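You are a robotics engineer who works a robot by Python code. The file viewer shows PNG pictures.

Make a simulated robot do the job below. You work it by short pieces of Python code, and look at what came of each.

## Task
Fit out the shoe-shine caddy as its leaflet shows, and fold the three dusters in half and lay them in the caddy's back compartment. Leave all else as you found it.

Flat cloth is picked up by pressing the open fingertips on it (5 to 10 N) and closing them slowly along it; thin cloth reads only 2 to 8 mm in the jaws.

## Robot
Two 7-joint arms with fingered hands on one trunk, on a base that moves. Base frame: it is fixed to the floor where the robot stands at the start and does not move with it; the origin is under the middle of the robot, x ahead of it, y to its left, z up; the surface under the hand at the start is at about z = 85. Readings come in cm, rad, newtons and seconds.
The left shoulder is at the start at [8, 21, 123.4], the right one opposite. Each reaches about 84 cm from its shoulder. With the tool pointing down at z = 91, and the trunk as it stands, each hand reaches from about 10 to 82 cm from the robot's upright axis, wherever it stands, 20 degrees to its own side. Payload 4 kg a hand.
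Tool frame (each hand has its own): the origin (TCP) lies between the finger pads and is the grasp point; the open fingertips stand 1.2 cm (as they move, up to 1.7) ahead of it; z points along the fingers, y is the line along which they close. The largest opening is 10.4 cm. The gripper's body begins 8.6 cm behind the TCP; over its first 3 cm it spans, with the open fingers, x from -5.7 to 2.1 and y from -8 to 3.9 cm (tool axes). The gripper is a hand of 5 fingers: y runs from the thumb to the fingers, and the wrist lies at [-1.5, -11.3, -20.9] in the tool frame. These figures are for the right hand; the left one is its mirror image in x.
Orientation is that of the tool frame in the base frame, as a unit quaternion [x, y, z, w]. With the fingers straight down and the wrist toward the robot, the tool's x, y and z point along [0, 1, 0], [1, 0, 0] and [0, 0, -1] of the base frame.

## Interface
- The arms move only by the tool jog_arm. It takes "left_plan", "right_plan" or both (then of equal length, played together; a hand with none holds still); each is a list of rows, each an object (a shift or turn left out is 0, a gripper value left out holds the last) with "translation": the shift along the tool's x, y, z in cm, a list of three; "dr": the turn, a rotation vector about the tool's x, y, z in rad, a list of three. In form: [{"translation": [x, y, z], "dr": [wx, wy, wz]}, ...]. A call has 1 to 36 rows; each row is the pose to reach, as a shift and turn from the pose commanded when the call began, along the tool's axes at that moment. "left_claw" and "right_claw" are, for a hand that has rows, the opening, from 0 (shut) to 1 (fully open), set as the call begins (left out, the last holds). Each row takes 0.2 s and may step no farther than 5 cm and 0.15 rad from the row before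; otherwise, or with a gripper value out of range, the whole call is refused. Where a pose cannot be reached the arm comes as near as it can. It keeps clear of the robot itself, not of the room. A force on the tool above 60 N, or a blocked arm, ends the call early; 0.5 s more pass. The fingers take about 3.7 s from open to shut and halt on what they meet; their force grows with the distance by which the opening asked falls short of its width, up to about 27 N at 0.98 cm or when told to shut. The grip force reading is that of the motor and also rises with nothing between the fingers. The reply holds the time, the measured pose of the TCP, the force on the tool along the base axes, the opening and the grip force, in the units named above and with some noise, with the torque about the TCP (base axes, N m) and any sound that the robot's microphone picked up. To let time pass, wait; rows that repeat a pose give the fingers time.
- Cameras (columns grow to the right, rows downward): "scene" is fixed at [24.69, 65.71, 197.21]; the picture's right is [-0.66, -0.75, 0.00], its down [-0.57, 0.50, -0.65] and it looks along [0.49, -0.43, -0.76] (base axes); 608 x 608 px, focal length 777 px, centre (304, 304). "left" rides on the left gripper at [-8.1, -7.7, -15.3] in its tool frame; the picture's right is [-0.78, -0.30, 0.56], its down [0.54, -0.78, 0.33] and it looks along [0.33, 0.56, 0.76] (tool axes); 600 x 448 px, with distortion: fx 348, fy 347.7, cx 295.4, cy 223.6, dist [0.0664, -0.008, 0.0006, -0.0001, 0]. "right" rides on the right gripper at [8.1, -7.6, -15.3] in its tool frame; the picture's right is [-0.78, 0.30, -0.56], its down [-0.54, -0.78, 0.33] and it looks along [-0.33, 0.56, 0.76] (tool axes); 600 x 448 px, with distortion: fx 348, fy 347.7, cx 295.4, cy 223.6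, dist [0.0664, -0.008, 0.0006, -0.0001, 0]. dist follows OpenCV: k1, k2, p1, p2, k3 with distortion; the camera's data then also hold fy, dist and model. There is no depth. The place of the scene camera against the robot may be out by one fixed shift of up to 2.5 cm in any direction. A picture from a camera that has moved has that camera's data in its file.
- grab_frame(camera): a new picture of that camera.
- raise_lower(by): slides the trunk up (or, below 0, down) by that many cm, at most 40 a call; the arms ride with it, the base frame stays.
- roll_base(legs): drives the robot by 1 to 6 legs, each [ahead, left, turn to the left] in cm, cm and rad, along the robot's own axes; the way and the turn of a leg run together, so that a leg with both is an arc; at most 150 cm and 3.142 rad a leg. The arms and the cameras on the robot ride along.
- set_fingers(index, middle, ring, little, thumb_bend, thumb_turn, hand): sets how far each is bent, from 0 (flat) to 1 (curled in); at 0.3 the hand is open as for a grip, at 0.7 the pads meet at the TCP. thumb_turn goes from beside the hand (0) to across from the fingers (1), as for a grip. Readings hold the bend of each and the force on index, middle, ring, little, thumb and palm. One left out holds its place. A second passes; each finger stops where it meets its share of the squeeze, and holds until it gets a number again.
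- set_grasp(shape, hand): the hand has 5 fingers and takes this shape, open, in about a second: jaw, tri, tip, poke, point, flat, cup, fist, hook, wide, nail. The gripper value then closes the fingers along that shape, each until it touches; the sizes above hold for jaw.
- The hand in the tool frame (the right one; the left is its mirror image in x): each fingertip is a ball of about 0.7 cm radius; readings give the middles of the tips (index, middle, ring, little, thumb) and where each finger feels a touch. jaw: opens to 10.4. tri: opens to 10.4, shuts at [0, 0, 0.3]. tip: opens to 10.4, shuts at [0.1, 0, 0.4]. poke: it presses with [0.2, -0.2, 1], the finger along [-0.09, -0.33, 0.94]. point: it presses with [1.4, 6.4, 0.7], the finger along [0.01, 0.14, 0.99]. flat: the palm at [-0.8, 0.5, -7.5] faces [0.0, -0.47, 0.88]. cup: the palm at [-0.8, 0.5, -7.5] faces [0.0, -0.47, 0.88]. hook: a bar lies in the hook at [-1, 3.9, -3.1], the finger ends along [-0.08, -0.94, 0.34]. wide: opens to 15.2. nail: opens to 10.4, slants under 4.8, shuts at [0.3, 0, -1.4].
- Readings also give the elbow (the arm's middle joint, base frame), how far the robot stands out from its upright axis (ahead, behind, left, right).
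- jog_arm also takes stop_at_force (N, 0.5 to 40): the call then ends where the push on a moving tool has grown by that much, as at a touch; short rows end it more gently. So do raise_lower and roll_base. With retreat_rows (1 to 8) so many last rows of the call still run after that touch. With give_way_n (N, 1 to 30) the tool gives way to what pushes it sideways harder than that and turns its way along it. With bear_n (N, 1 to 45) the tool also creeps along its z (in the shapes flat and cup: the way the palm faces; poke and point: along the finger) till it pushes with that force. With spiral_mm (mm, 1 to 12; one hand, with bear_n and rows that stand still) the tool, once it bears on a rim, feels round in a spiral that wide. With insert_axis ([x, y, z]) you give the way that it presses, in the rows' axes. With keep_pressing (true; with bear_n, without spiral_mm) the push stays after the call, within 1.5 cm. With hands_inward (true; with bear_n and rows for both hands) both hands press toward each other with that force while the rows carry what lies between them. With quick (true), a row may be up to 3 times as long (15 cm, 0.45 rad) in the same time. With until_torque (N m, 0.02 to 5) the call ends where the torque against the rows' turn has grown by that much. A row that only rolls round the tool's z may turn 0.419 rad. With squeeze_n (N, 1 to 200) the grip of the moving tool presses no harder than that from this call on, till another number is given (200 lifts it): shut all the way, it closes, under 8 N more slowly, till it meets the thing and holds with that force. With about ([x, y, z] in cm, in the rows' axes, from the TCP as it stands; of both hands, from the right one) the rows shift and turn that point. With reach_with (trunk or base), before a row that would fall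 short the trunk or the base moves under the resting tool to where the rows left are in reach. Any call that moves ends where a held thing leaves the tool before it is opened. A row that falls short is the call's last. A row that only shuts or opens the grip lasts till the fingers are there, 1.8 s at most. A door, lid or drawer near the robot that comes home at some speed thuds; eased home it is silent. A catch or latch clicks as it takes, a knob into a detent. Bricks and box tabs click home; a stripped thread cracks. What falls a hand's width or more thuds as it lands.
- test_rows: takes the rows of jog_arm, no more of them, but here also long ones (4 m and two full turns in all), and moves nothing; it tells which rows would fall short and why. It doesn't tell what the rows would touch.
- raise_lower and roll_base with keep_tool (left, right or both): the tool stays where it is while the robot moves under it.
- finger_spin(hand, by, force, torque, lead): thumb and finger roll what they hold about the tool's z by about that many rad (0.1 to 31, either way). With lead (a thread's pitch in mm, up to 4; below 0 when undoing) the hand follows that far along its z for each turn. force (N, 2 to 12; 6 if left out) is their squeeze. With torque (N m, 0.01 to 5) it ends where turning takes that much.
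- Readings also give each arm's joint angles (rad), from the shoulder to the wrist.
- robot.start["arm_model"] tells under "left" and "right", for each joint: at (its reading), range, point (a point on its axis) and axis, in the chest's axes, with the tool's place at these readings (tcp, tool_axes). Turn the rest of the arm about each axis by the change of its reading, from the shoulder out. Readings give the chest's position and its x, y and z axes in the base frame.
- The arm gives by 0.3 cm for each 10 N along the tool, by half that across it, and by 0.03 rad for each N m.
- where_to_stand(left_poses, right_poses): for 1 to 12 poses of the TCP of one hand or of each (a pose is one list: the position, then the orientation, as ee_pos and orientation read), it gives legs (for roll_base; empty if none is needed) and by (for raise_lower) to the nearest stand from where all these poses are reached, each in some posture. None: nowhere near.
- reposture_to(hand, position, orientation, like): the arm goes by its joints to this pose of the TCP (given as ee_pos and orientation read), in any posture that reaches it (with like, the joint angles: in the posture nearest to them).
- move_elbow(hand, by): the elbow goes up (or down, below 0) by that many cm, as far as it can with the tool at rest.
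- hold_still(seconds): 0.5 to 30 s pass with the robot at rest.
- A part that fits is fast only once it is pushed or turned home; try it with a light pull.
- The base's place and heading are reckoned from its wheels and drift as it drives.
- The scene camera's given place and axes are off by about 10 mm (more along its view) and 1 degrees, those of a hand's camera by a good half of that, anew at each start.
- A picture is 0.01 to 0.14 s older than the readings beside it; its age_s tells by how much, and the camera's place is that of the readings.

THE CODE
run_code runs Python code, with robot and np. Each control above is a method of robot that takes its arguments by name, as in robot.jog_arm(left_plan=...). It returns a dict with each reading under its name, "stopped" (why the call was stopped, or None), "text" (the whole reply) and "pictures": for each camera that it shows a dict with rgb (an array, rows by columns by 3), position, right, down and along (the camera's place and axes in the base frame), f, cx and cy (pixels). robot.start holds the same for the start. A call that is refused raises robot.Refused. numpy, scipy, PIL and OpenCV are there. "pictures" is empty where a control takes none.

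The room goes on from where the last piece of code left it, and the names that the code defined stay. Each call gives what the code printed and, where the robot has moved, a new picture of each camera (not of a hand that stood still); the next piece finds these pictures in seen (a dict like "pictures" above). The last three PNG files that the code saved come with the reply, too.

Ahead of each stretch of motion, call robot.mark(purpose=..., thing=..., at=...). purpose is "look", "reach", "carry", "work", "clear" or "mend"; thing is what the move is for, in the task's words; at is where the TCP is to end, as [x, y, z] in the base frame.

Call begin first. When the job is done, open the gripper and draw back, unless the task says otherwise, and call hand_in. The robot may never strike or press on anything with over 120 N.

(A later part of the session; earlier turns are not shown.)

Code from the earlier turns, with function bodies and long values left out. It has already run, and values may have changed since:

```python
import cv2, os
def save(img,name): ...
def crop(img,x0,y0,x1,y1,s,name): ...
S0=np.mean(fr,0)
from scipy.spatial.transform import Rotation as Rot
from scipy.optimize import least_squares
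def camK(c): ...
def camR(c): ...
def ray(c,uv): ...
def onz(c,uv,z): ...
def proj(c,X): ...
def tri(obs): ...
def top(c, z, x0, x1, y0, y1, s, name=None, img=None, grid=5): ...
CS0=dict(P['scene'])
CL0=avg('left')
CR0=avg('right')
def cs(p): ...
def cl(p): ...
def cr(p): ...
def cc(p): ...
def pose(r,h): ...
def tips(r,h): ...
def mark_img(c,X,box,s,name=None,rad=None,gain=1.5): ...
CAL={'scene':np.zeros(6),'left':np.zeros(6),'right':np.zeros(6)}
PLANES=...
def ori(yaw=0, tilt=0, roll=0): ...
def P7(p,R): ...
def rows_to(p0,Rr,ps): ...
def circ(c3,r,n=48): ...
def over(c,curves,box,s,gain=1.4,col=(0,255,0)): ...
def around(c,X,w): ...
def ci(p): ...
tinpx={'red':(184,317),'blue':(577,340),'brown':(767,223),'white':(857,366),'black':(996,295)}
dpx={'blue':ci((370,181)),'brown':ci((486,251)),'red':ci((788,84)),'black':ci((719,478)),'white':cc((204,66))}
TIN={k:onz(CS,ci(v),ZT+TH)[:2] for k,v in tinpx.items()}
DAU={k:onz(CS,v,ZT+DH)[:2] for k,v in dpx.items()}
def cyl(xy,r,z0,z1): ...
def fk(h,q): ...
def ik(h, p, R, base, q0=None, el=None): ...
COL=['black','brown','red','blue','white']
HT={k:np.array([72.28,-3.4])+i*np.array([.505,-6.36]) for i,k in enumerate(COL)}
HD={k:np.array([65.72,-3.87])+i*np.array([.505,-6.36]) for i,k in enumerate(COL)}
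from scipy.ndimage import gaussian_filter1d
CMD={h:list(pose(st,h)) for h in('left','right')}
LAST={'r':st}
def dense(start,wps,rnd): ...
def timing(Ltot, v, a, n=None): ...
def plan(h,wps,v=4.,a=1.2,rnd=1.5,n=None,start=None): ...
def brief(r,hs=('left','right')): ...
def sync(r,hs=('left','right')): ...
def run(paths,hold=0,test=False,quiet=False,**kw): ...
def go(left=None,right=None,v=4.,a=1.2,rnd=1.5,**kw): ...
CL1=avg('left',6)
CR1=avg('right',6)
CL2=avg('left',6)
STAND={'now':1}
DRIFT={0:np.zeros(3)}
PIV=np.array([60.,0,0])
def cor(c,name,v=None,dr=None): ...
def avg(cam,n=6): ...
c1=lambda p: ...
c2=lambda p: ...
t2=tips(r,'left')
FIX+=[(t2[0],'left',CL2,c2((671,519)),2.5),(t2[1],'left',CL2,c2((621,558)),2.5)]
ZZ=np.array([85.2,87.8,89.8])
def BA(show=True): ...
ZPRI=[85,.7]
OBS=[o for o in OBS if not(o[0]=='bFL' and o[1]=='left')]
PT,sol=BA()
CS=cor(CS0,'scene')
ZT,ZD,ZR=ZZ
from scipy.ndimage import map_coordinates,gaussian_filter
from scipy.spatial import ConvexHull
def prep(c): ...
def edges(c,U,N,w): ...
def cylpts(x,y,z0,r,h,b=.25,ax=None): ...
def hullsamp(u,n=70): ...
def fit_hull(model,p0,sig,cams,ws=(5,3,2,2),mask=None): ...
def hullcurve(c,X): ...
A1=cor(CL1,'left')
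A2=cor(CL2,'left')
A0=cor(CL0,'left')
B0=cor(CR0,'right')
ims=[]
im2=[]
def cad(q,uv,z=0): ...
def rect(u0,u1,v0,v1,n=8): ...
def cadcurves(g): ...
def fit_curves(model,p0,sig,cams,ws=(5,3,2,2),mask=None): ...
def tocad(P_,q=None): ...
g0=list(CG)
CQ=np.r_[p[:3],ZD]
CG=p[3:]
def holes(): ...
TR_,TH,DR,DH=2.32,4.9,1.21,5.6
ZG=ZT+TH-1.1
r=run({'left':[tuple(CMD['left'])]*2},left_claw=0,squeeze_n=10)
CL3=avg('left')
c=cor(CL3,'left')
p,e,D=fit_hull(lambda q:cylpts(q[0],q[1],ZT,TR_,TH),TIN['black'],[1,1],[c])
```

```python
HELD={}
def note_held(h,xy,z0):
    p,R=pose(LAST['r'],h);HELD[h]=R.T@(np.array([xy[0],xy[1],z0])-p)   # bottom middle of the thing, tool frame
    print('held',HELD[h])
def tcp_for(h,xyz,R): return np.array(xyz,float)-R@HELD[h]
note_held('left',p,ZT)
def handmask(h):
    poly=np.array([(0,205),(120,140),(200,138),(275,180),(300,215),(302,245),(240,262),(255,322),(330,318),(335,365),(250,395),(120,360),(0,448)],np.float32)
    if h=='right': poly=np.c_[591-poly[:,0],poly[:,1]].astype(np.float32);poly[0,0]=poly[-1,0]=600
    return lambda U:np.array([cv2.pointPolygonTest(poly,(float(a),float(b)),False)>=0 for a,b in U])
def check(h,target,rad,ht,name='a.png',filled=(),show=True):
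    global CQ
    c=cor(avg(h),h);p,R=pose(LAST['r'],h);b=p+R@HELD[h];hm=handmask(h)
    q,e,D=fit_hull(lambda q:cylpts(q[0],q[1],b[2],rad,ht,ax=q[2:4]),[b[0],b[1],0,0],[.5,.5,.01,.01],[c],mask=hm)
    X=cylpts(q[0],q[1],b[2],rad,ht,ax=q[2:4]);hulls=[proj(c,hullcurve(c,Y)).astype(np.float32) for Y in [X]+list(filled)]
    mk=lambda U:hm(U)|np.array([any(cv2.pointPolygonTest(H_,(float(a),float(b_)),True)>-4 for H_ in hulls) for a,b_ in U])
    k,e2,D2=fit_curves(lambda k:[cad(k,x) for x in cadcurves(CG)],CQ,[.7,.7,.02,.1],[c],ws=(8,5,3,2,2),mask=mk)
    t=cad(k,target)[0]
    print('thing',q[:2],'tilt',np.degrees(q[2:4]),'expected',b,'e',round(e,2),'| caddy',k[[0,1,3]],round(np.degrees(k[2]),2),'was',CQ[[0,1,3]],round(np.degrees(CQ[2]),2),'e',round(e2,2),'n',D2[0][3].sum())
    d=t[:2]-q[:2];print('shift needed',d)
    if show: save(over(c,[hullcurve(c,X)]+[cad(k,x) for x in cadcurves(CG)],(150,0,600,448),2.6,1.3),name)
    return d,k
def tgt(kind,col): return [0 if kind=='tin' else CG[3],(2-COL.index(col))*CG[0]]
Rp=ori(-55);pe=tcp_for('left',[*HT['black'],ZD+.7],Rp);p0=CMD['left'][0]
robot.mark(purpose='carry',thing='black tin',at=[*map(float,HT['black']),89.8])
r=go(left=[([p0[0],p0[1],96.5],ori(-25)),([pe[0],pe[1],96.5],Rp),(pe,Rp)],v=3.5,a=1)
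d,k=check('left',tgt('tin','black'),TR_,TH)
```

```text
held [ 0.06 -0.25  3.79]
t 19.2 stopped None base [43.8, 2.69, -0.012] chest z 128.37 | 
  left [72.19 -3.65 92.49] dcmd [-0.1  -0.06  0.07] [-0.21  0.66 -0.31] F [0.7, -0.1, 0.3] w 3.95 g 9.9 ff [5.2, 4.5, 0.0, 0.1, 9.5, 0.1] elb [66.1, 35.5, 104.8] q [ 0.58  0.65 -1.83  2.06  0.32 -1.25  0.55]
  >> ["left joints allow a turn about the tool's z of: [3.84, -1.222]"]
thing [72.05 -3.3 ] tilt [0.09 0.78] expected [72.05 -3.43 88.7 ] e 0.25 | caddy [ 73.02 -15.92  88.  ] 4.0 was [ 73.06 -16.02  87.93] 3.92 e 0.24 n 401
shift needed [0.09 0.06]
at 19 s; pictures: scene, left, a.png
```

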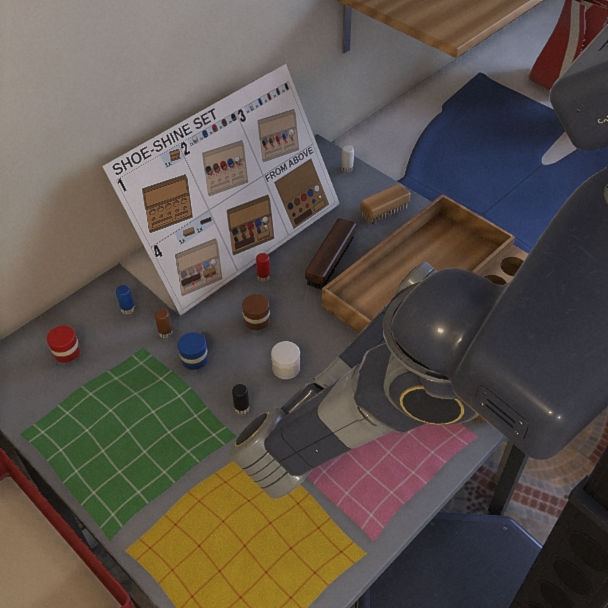

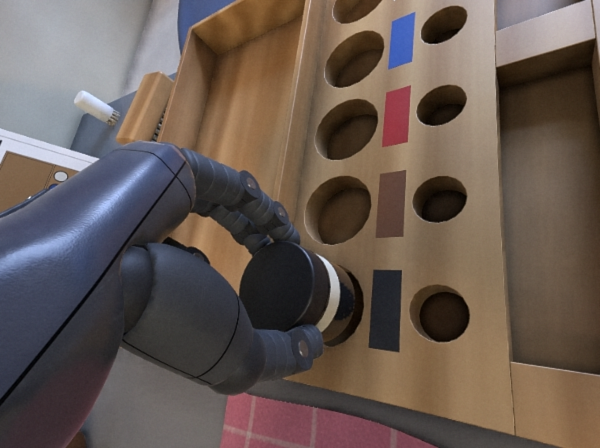

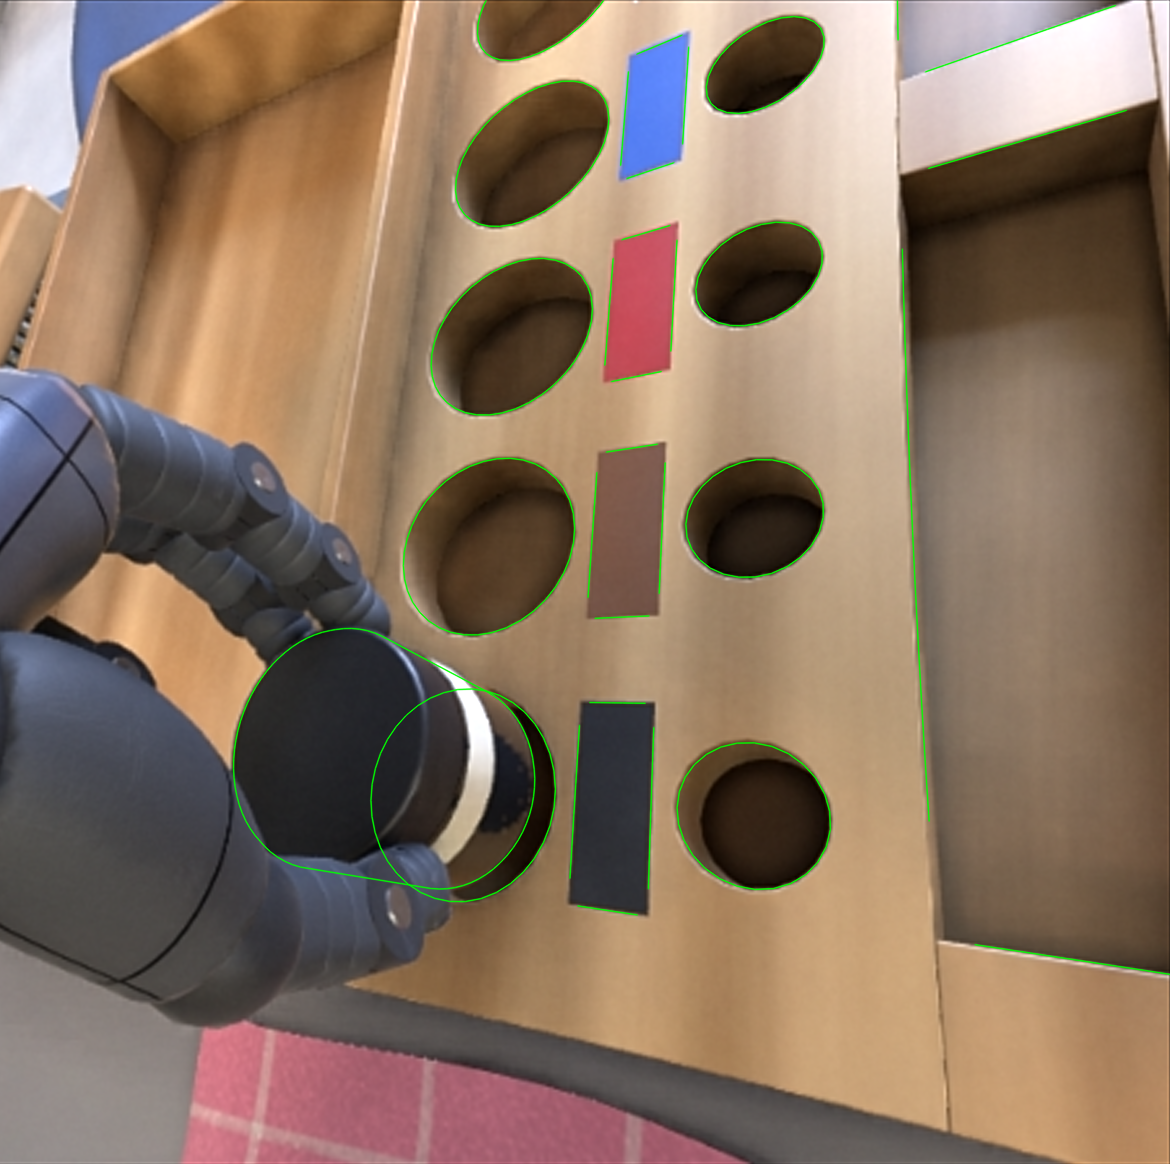

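```python
def insert(h,d,depth=2.0,extra=.1,f=6):
    p0,R=CMD[h];pm,Rm=pose(LAST['r'],h);zb=(pm+Rm@HELD[h])[2];dz=zb-(ZD-depth-extra)
    a=p0+[d[0],d[1],-.25];b=p0+[d[0],d[1],-dz]
    n=max(int(np.ceil((dz-.25)/.5)),2)
    r=run({h:[(a,R)]+[(a+(b-a)*(i+1)/n,R) for i in range(n)]},hold=0,stop_at_force=f)
    pm,Rm=pose(r,h);print('bottom',pm+Rm@HELD[h],'depth',round(ZD-(pm+Rm@HELD[h])[2],2));return r
CQ=np.r_[(k[:3]+k[:3])/2,ZD];holes()
r=insert('left',[.09,.1])
print(r['left_fingertips'])
```

```text
t 20.9 stopped None base [43.8, 2.69, -0.012] chest z 128.38 | 
  left [72.25 -3.57 89.71] dcmd [-0.13 -0.08  0.16] [-0.28  0.51 -0.45] F [-1.2, 0.9, 2.8] w 3.98 g 10.2 ff [5.2, 6.1, 0.1, 0.0, 10.1, 0.0] elb [65.2, 36.2, 104.6] q [ 0.65  0.63 -1.93  2.    0.28 -1.15  0.55]
  >> ["left joints allow a turn about the tool's z of: [3.84, -1.222]"]
bottom [72.12 -3.35 85.92] depth 2.01
[[-0.89, 2.37, 0.44], [0.93, 2.53, 0.38], [2.51, -0.36, -6.55], [3.7, -0.59, -7.03], [0.03, -3.09, 0.36]]
at 21 s; pictures: scene, left
```

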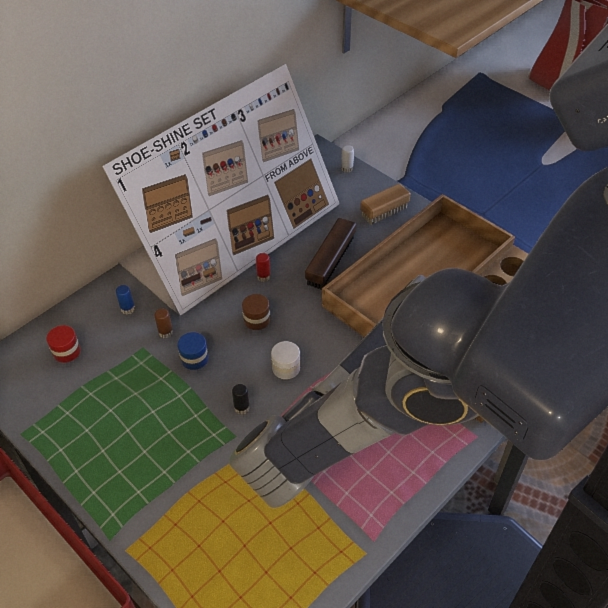

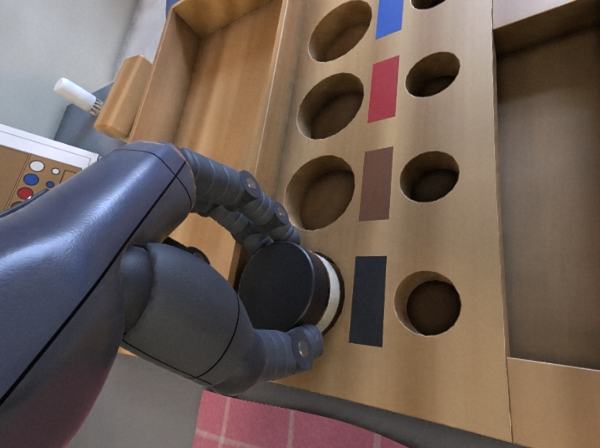

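```python
def blend(h,w=.6):
    p,R=pose(LAST['r'],h);CMD[h][0]=CMD[h][0]+w*(p-CMD[h][0])
    CMD[h][1]=Rot.from_rotvec(w*Rot.from_matrix(R@CMD[h][1].T).as_rotvec()).as_matrix()@CMD[h][1]
def release_to(h,claw,wps,up=96.5,v=4.,pre=1):
    blend(h);p0,R=CMD[h]
    path=[(p0,R)]*pre+plan(h,[([p0[0],p0[1],up],R)]+wps,v=v,a=1.1)
    r=run({h:path},**{h+'_claw':claw});blend(h);return r
def look_item(h,xy,rad,ht,name='a.png'):
    c=cor(avg(h),h)
    q,e,D=fit_hull(lambda q:cylpts(q[0],q[1],ZT,rad,ht),xy,[1,1],[c],ws=(7,4,2,2),mask=handmask(h));print('item',q,'map',xy,'e',round(e,2),'n',len(D[0][1]))
    save(over(c,[hullcurve(c,cylpts(q[0],q[1],ZT,rad,ht))],around(c,[*q,ZT+2.5],90),4,1.4),name);return q
robot.mark(purpose='reach',thing='brown tin',at=[*map(float,TIN['brown']),float(ZG)])
Rg=ori(-20)
r=release_to('left',.49,[([*TIN['brown'],97],Rg),([*TIN['brown'],93],Rg)])
xy=look_item('left',TIN['brown'],TR_,TH)
```

```text
t 25.2 stopped None base [43.8, 2.69, -0.012] chest z 128.41 | 
  left [97.91 13.88 93.  ] dcmd [-0.03  0.05  0.  ] [-0.07  0.09 -0.2 ] F [-0.3, 0.8, 0.5] w 5.1 g 0.0 ff [0.0, 0.1, 0.0, 0.0, 0.1, 0.0] elb [66.6, 39.91, 107.9] q [ 0.74  0.83 -1.38  1.6   0.58 -1.13  0.41]
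  >> ["left joints allow a turn about the tool's z of: [2.618, -2.967]"]
item [98.32 14.35] map [97.94 13.83] e 0.25 n 5
at 26 s; pictures: scene, left, a.png
```

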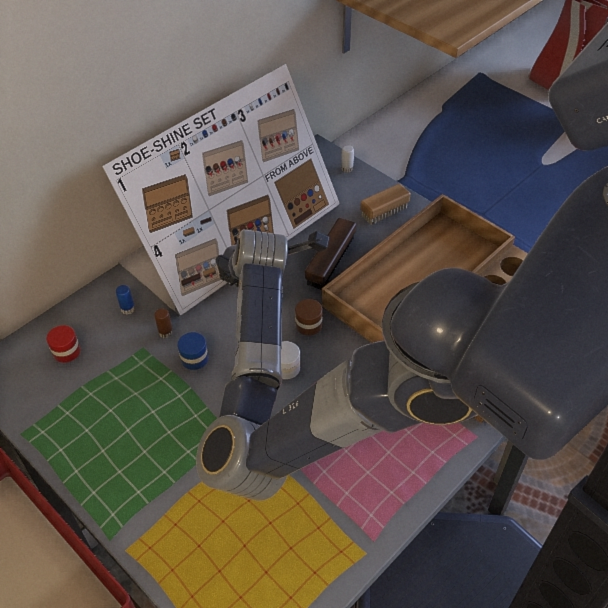

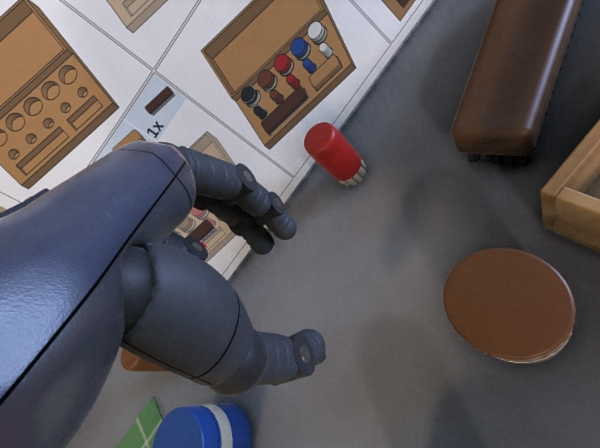

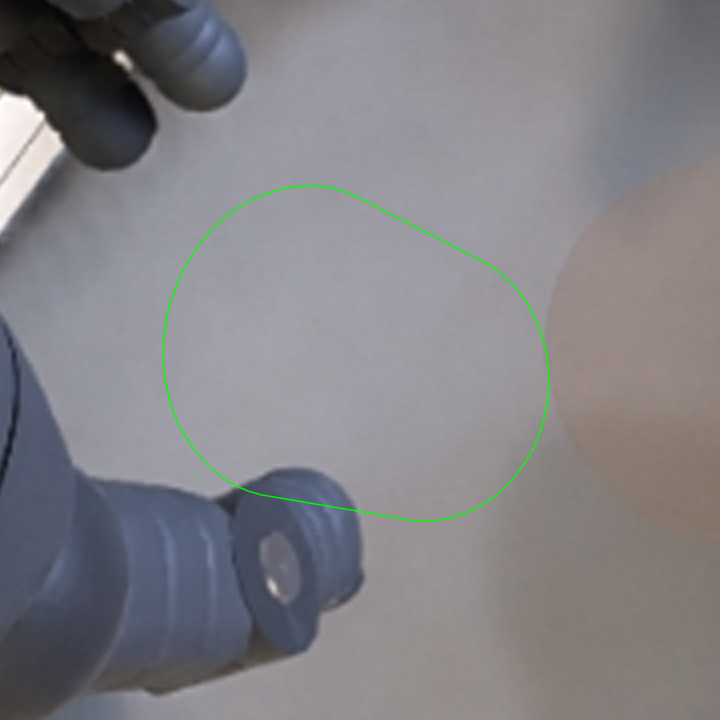

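```python
fs=[robot.grab_frame(camera='left') for i in range(3)]
print([f['text'] for f in fs],[f['taken'] for f in fs])
save(np.hstack([fs[0]['pictures']['left']['rgb'],fs[2]['pictures']['left']['rgb']]),'a.png')
s=avg('scene');S1=s
save(np.hstack([cv2.resize(S0[130:450,30:450],None,fx=2,fy=2,interpolation=cv2.INTER_CUBIC),cv2.resize(s['rgb'][130:450,30:450],None,fx=2,fy=2,interpolation=cv2.INTER_CUBIC)])*1.3,'b.png')
print(LAST['r']['text'])
```

```text
['taken', 'taken', 'taken'] ['', '', '']
time: 25.2
left_ee_pos: [97.91, 13.88, 93.0]
left_orientation: [0.82, 0.572, -0.001, 0.0]
left_wrist_force: [-0.3, 0.8, 0.5]
left_torque: [-0.28, -0.11, -0.11]
left_width: 5.1
left_grasp_force: 0.0
left_shape: tri
left_bend: [0.5, 0.5, 0.95, 0.96, 0.51, 1.0]
left_finger forces: [0.0, 0.1, 0.0, 0.0, 0.1, 0.0]
left_fingertips: [[-0.9, 3.24, 0.43], [0.91, 3.34, 0.41], [2.51, -0.76, -5.51], [3.69, -0.94, -6.23], [0.01, -3.44, 0.28]]
left_joint angles: [0.744, 0.833, -1.379, 1.597, 0.579, -1.129, 0.412]
left_elbow: [66.6, 39.91, 107.9]
right_ee_pos: [75.82, -49.51, 107.02]
right_orientation: [0.769, 0.639, 0.0, -0.003]
right_wrist_force: [-0.3, -0.4, 1.3]
right_torque: [0.18, -0.02, 0.05]
right_width: 10.36
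right_grasp_force: 0.0
right_shape: jaw
right_bend: [0.3, 0.3, 0.3, 0.3, 0.3, 0.97]
right_finger forces: [0.1, 0.0, 0.0, 0.0, 0.1, 0.0]
right_fingertips: [[0.62, 5.77, 0.22], [-1.05, 5.95, 0.41], [-2.79, 5.86, 0.02], [-4.29, 5.72, -1.92], [-0.04, -5.86, 0.21]]
right_joint angles: [1.152, 0.644, 0.01, 1.833, 0.583, -2.014, -0.607]
right_elbow: [57.7, -33.2, 103.2]
left joints allow a turn about the tool's z of: [2.618, -2.967]
trunk travel left (down, up): [-65.9, 18.1]
robot x, y, heading: [43.8, 2.69, -0.012]
stands out: [61.0, 27.0, 45.0, 59.0]
chest position: [43.68, 2.82, 128.41]
chest axes: [[0.9999, -0.0101, -0.0021], [0.0101, 0.9999, 0.0007], [0.0021, -0.0007, 1.0]]
at 26 s; pictures: a.png, b.png
```

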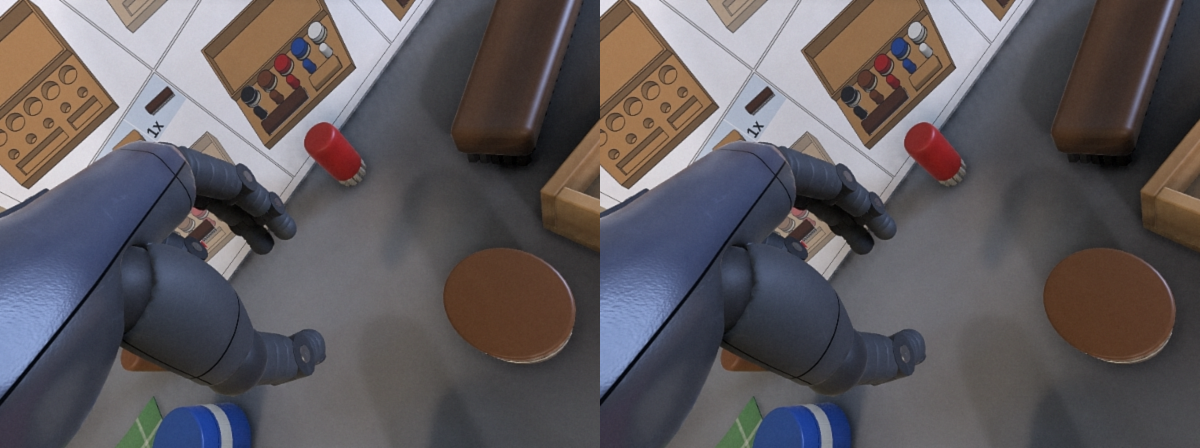

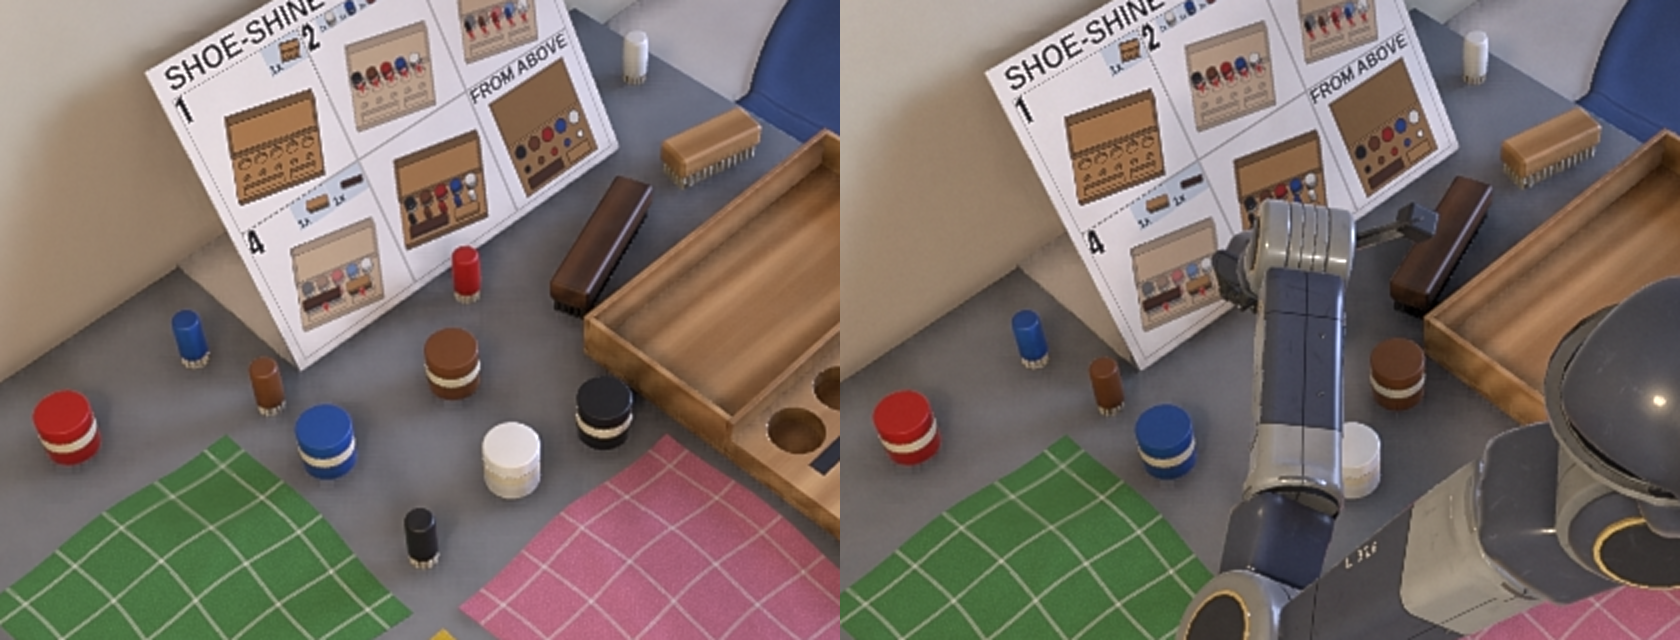

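```python
c=cor(avg('left'),'left');s=cor(S1,'scene')
p0=onz(c,(509,303),ZT+TH);print(p0)
q,e,D=fit_hull(lambda q:cylpts(q[0],q[1],ZT,TR_,TH),p0[:2],[1,1],[c,s]);print(q,e,[len(x[1]) for x in D])
TIN['brown']=q
robot.mark(purpose='mend',thing='brown tin, which has shifted',at=[*map(float,q),float(ZG)])
Rg=ori(-22)
r=go(left=[([*q,93.3],Rg),([*q,92],Rg)],v=3,a=1,rnd=.7,left_claw=.6);blend('left')
xy=look_item('left',q,TR_,TH)
```

```text
[90.47  7.68 90.07]
[90.74  7.69] 0.49377858991324786 [70, 70]
t 27.4 stopped None base [43.8, 2.69, -0.012] chest z 128.42 | 
  left [90.72  7.68 92.  ] dcmd [-0.02 -0.01  0.  ] [ 0.16 -0.03  0.24] F [0.1, 0.9, 2.8] w 6.27 g 0.0 ff [0.0, 0.0, 0.0, 0.0, 0.1, 0.0] elb [64.9, 37.9, 105.4] q [ 0.72  0.7  -1.51  1.79  0.36 -1.23  0.61]
  >> ["left joints allow a turn about the tool's z of: [3.491, -1.222]"]
item [90.7   7.62] map [90.74  7.69] e 0.32 n 57
at 27 s; pictures: scene, left, a.png
```

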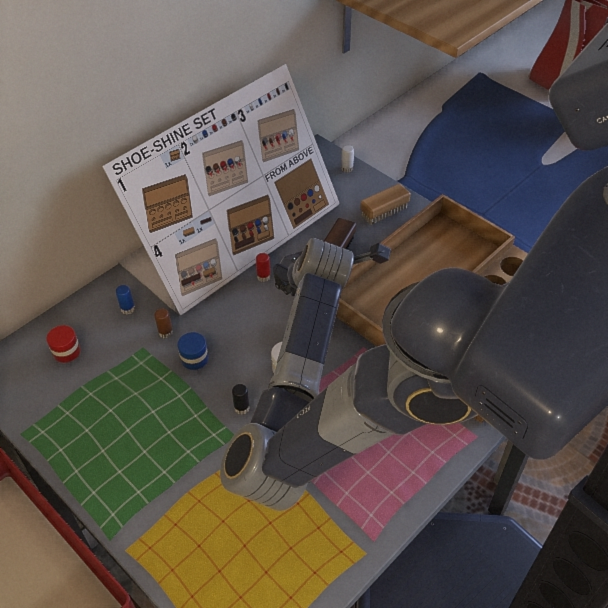

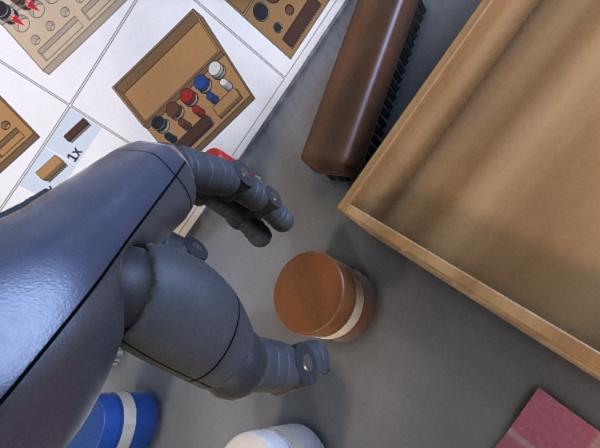

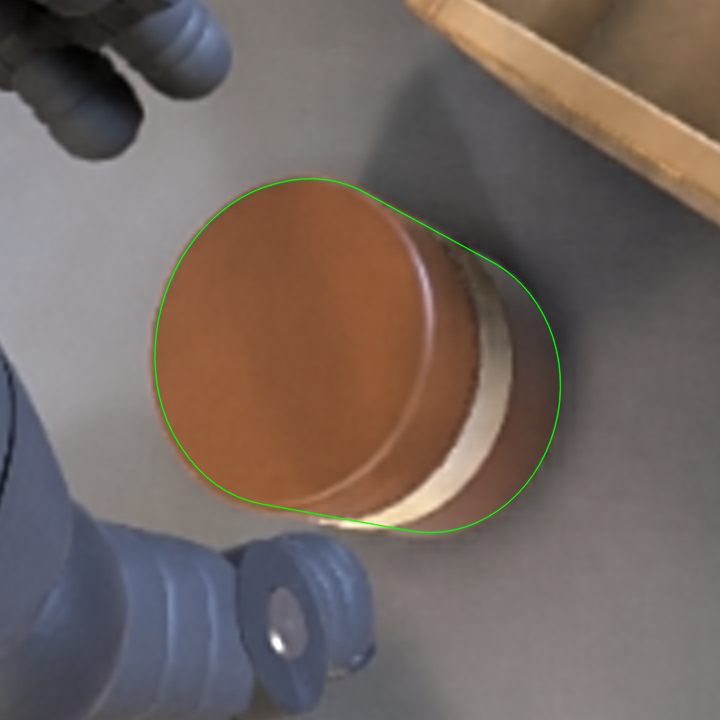

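```python
def grasp(h,xy,zg,off=-.15,sq=10,claw=None):
    R=CMD[h][1];t=np.array([xy[0],xy[1],zg])-R[:,1]*off;t[2]=zg
    kw={h+'_claw':claw} if claw is not None else {}
    go(**{h:[(t,R)]},v=2.5,a=1,quiet=True,**kw)
    r=run({h:[tuple(CMD[h])]},squeeze_n=sq,**{h+'_claw':0});blend(h)
    print(r[h+'_fingertips']);return r
def held_fit(h,xy,rad,ht):
    c=cor(avg(h,4),h)
    q,e,D=fit_hull(lambda q:cylpts(q[0],q[1],ZT,rad,ht),xy,[1,1],[c],ws=(7,4,2,2),mask=handmask(h));print('in hand',q,'e',round(e,2),'n',len(D[0][1]))
    note_held(h,q,ZT);return q
def carry(h,xy,yaw,up=97,hover=.7,via=[],v=4.):
    Rp=ori(yaw);pe=tcp_for(h,[*xy,ZD+hover],Rp);p0,R=CMD[h]
    r=go(**{h:[([p0[0],p0[1],up],R)]+via+[([pe[0],pe[1],up],Rp),(pe,Rp)]},v=v,a=1);blend(h);return r
ZG=ZT+TH-.7
FILLED=[cylpts(*HT['black'],ZD-2,TR_,TH)]
robot.mark(purpose='reach',thing='brown tin',at=[*map(float,xy),float(ZG)])
r=grasp('left',xy,ZG);held_fit('left',xy,TR_,TH)
assert 3.5<r['left_width']<4.8
robot.mark(purpose='carry',thing='brown tin',at=[*map(float,HT['brown']),90.1])
carry('left',HT['brown'],-55,up=97.5)
d,k=check('left',tgt('tin','brown'),TR_,TH,filled=FILLED)
```

```text
t 30.2 stopped None base [43.8, 2.69, -0.012] chest z 128.42 | 
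  left [90.88  7.53 89.36] dcmd [ 0.04 -0.03 -0.01] [-0.03 -0.08  0.1 ] F [0.1, 2.1, 0.5] w 3.95 g 10.1 ff [4.7, 4.7, 0.1, 0.1, 9.4, 0.1] elb [63.9, 37.5, 104.6] q [ 0.74  0.65 -1.55  1.73  0.31 -1.16  0.59]
  >> ["left joints allow a turn about the tool's z of: [3.316, -1.396]"]
[[-0.87, 2.49, 0.41], [0.84, 2.59, 0.4], [2.5, -0.7, -6.02], [3.66, -0.82, -6.55], [0.04, -3.0, 0.3]]
in hand [90.72  7.55] e 0.24 n 37
held [-0.05 -0.16  4.19]
t 33.5 stopped None base [43.8, 2.69, -0.012] chest z 128.41 | 
  left [72.71 -9.68 92.76] dcmd [ 0.    0.01 -0.06] [ 0.07 -0.22  0.17] F [0.4, 1.0, -2.0] w 3.92 g 9.9 ff [4.6, 5.2, 0.1, 0.0, 9.5, 0.1] elb [70.3, 29.3, 105.5] q [ 0.19  0.7  -1.61  1.9   0.31 -1.29  0.69]
  >> ["left joints allow a turn about the tool's z of: [3.665, -1.047]"]
thing [72.6  -9.42] tilt [-0.38  0.8 ] expected [72.6  -9.57 88.57] e 0.02 | caddy [ 73.05 -16.02  88.02] 3.99 was [ 73.02 -15.92  87.93] 4.0 e 0.25 n 403
shift needed [ 0.   -0.26]
at 33 s; pictures: scene, left, a.png
```

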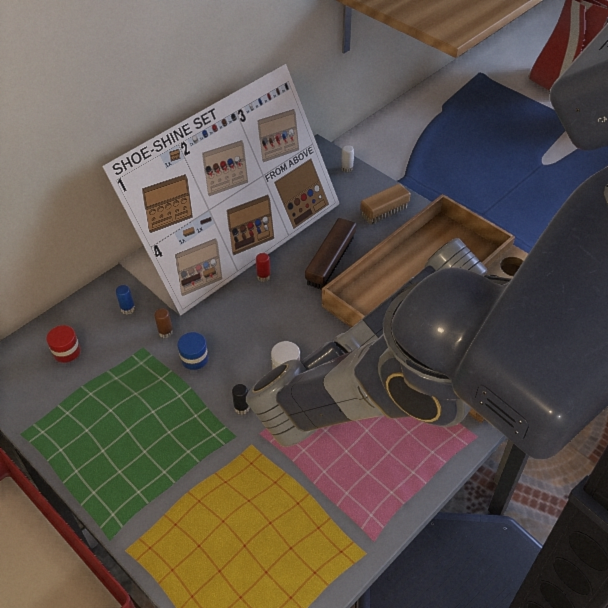

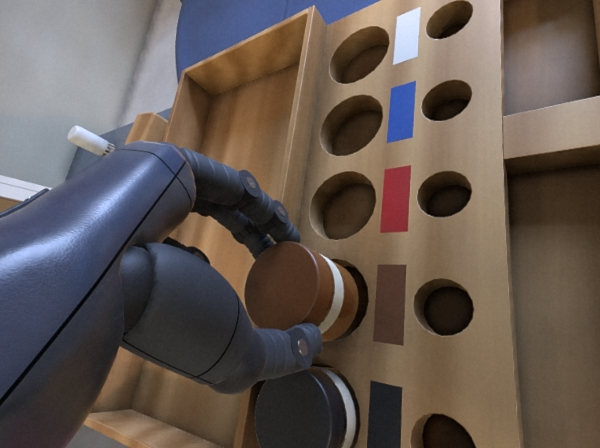

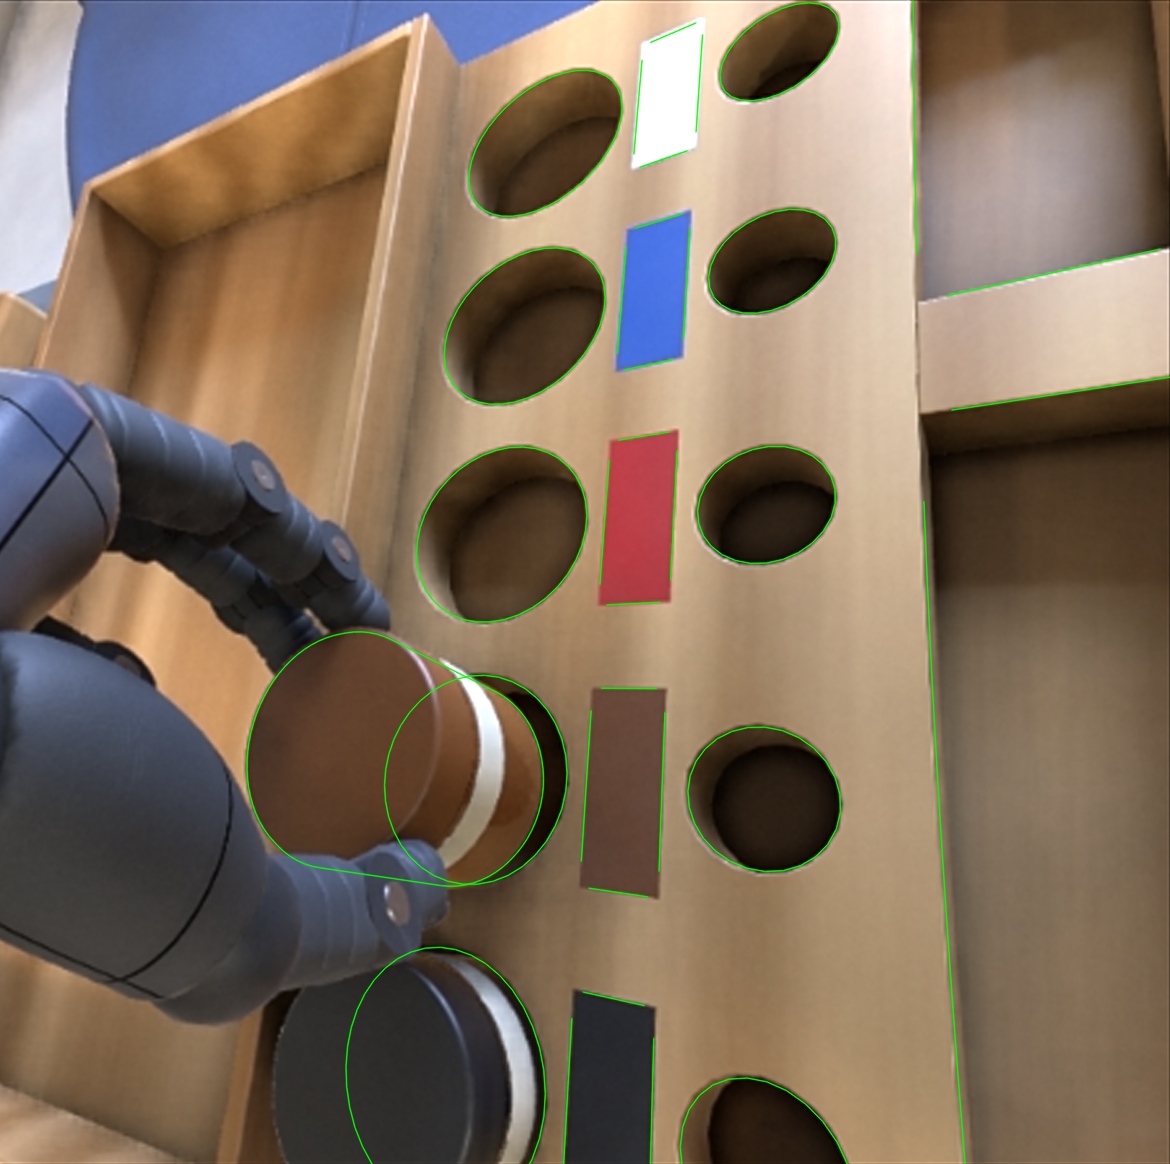

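```python
CQ=np.r_[k[:3],ZD];holes()
r=insert('left',[0,-.22])
pm,Rm=pose(r,'left');dep=ZD-(pm+Rm@HELD['left'])[2]
assert dep>1.75
FILLED.append(cylpts(*HT['brown'],ZD-2,TR_,TH))
robot.mark(purpose='reach',thing='red tin',at=[*map(float,TIN['red']),float(ZG)])
Rg=ori(8)
r=release_to('left',.49,[([*TIN['red'],97],Rg),([*TIN['red'],92.8],Rg)],v=4.4)
xy=look_item('left',TIN['red'],TR_,TH)
```

```text
t 35.0 stopped None base [43.8, 2.69, -0.012] chest z 128.41 | 
  left [72.65 -9.92 90.14] dcmd [-0.06 -0.02  0.1 ] [-0.12 -0.01  0.07] F [-0.5, 2.0, 3.6] w 3.95 g 9.8 ff [4.4, 4.8, 0.0, 0.0, 9.7, 0.1] elb [69.1, 29.7, 104.7] q [ 0.22  0.65 -1.67  1.85  0.26 -1.22  0.68]
  >> ["left joints allow a turn about the tool's z of: [3.665, -1.222]"]
bottom [72.53 -9.82 85.95] depth 1.98
t 40.7 stopped None base [43.8, 2.69, -0.012] chest z 128.43 | 
  left [115.1   43.06  92.66] dcmd [ 0.25 -0.05 -0.14] [ 0.06  0.25 -0.13] F [0.1, 0.5, 1.0] w 5.07 g 0.1 ff [0.1, 0.0, 0.1, 0.0, 0.0, 0.0] elb [73.6, 40.3, 116.2] q [ 0.59  1.19 -1.07  0.5   0.96 -0.81 -0.01]
  >> ["left joints allow a turn about the tool's z of: [0.349, -0.873]"]
item [114.71  43.29] map [114.85  43.11] e 0.26 n 55
at 41 s; pictures: scene, left, a.png
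```

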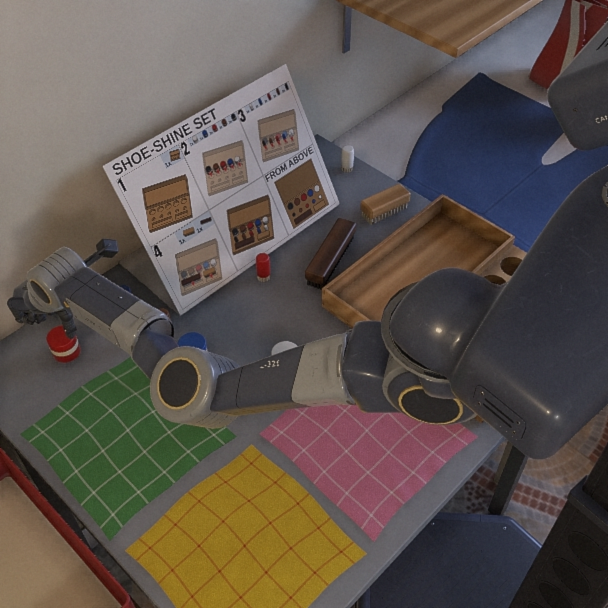

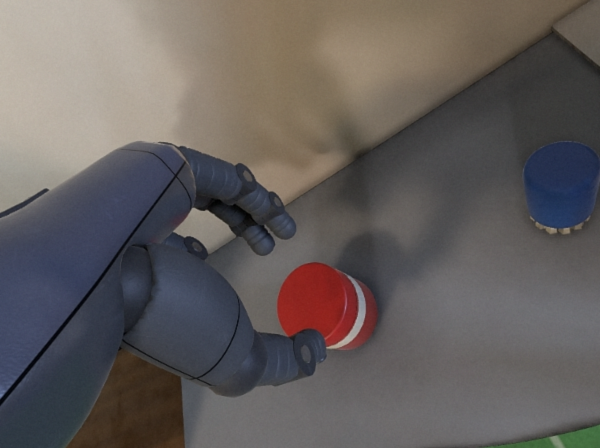

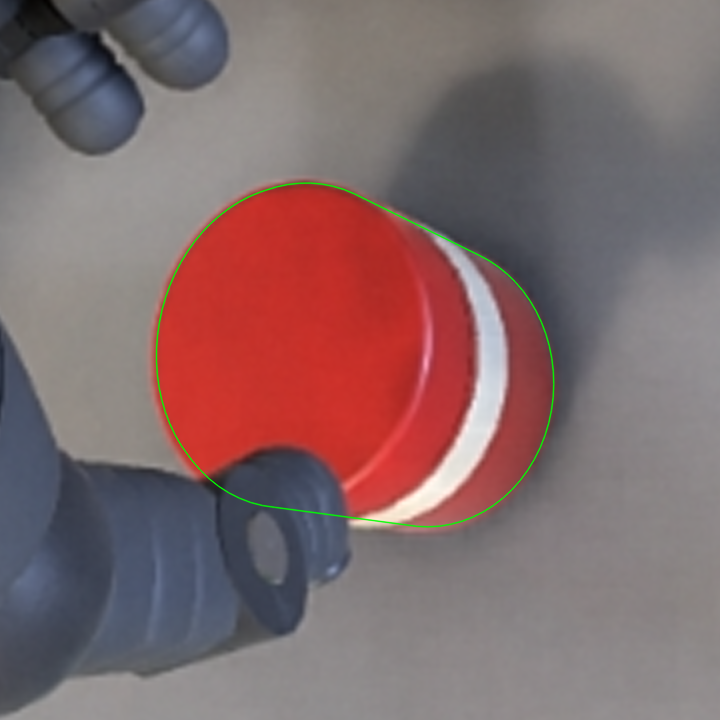

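```python
robot.mark(purpose='reach',thing='red tin',at=[*map(float,xy),float(ZG)])
r=grasp('left',xy,ZG,claw=.57);held_fit('left',xy,TR_,TH)
assert 3.5<r['left_width']<4.8
robot.mark(purpose='carry',thing='red tin',at=[*map(float,HT['red']),90.1])
carry('left',HT['red'],-55,up=98)
d,k=check('left',tgt('tin','red'),TR_,TH,filled=FILLED)
```

```text
t 44.2 stopped None base [43.8, 2.69, -0.012] chest z 128.43 | 
  left [114.89  43.2   89.4 ] dcmd [ 0.03 -0.11  0.03] [ 0.03  0.1  -0.05] F [0.1, 1.1, 0.3] w 3.92 g 9.6 ff [4.5, 4.9, 0.0, 0.0, 9.7, 0.0] elb [73.9, 39.2, 115.3] q [ 0.55  1.15 -1.05  0.4   0.98 -0.73 -0.07]
  >> ["left joints allow a turn about the tool's z of: [0.175, -0.873]"]
[[-0.96, 2.26, 0.5], [0.83, 2.47, 0.4], [2.49, -0.75, -5.99], [3.54, -0.76, -6.47], [-0.01, -3.14, 0.34]]
in hand [114.6   43.26] e 0.23 n 34
held [ 0.09 -0.26  4.23]
t 50.5 stopped None base [43.8, 2.69, -0.012] chest z 128.39 | 
  left [ 73.06 -16.27  92.79] dcmd [-0.06  0.01 -0.07] [-0.11 -0.03 -0.09] F [0.6, -0.7, -0.7] w 3.75 g 10.1 ff [4.6, 4.7, 0.0, 0.1, 9.3, 0.0] elb [73.9, 23.0, 108.2] q [-0.12  0.84 -1.49  1.69  0.38 -1.25  0.82]
  >> ["left joints allow a turn about the tool's z of: [3.316, -2.443]"]
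thing [ 72.99 -15.85] tilt [0.27 0.29] expected [ 72.99 -16.01  88.56] e 0.19 | caddy [ 73.09 -16.08  88.03] 4.02 was [ 73.05 -16.02  87.93] 3.99 e 0.25 n 317
shift needed [ 0.1  -0.23]
at 51 s; pictures: scene, left, a.png
```

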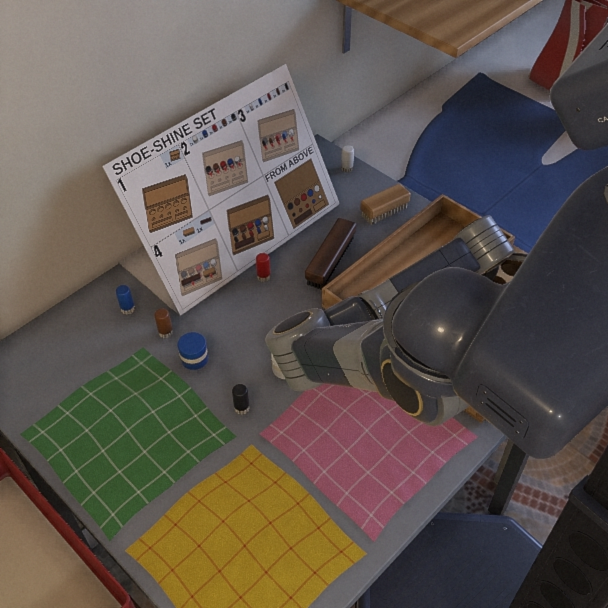

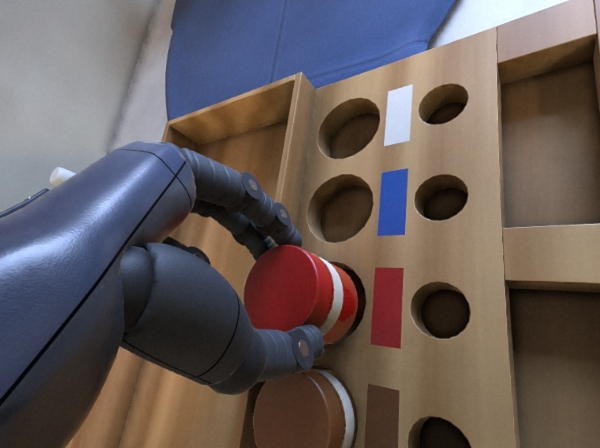

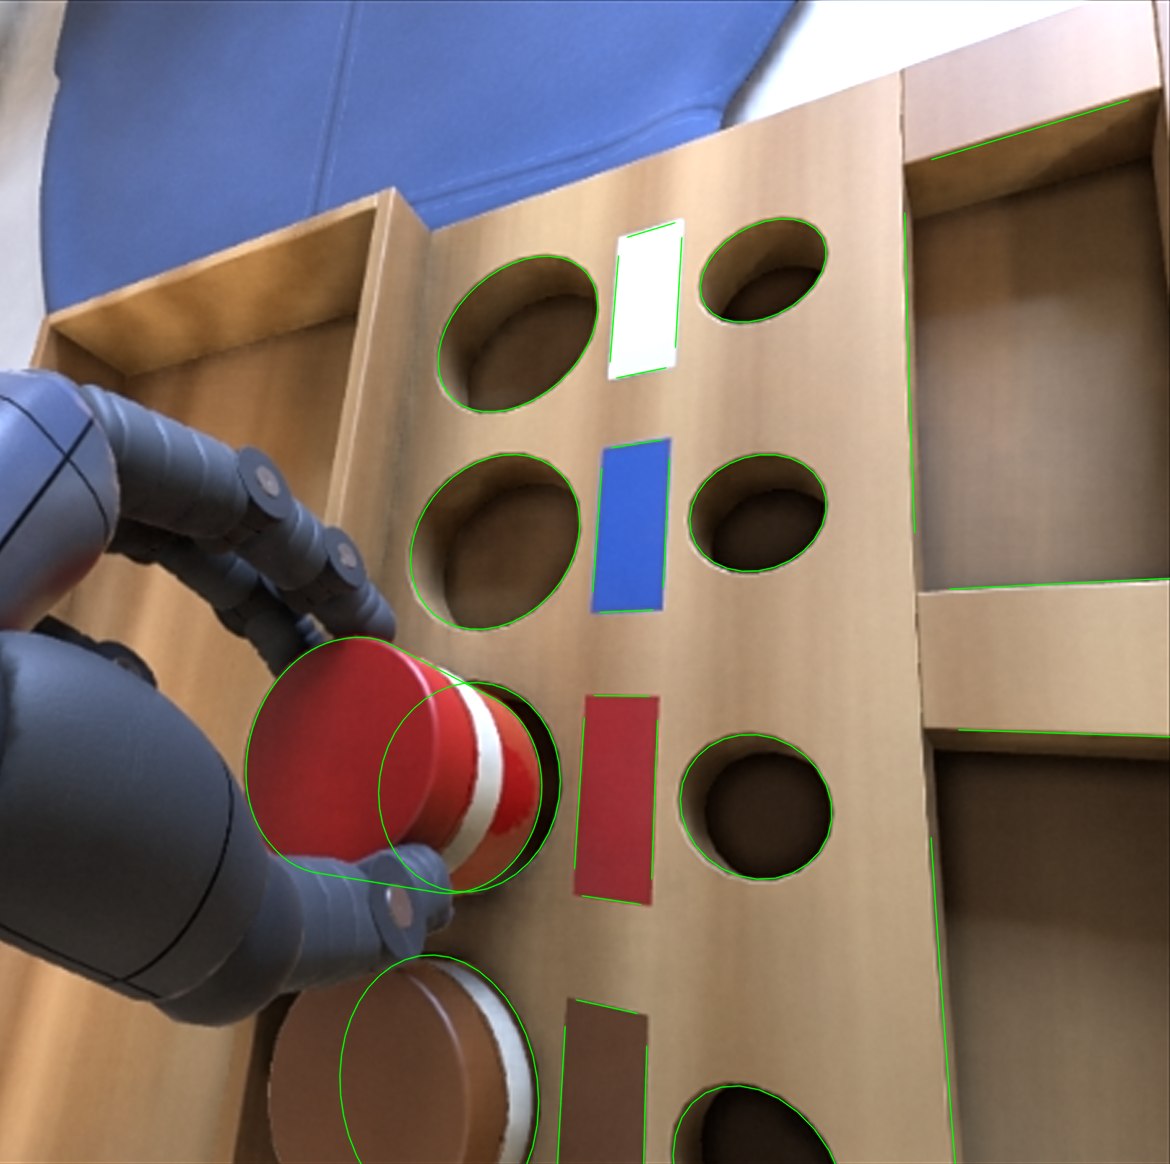

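```python
CQ=np.r_[k[:3],ZD];holes()
def seat(h,d,depth=2.0,ok=1.75):
    r=insert(h,d,depth);pm,Rm=pose(r,h);dep=ZD-(pm+Rm@HELD[h])[2]
    assert dep>ok,'not seated'
seat('left',[.08,-.2])
FILLED.append(cylpts(*HT['red'],ZD-2,TR_,TH))
robot.mark(purpose='reach',thing='blue tin',at=[*map(float,TIN['blue']),float(ZG)])
Rg=ori(-22)
r=release_to('left',.49,[([*TIN['blue'],97],Rg),([*TIN['blue'],92.8],Rg)],v=4.4)
xy=look_item('left',TIN['blue'],TR_,TH)
```

```text
t 52.1 stopped None base [43.8, 2.69, -0.012] chest z 128.4 | 
  left [ 73.14 -16.49  90.16] dcmd [-0.03 -0.02  0.07] [-0.15 -0.05 -0.03] F [-1.0, 0.6, 2.2] w 3.75 g 10.0 ff [4.8, 5.1, 0.1, 0.0, 9.3, 0.0] elb [73.0, 23.3, 107.2] q [-0.11  0.79 -1.52  1.64  0.33 -1.18  0.81]
  >> ["left joints allow a turn about the tool's z of: [3.142, -2.618]"]
bottom [ 73.07 -16.24  85.93] depth 2.0
t 57.2 stopped None base [43.8, 2.69, -0.012] chest z 128.43 | 
  left [98.45 27.42 92.8 ] dcmd [-0.05  0.09  0.  ] [ 0.13  0.22 -0.27] F [-0.1, -0.9, -0.9] w 5.07 g 0.2 ff [0.0, 0.0, 0.1, 0.0, 0.1, 0.0] elb [61.6, 46.4, 111.2] q [ 1.09  0.96 -1.48  1.52  0.95 -0.98  0.02]
  >> ["left joints allow a turn about the tool's z of: [2.443, -3.316]"]
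item [98.28 27.47] map [98.5  27.33] e 0.24 n 58
at 57 s; pictures: scene, left, a.png
```

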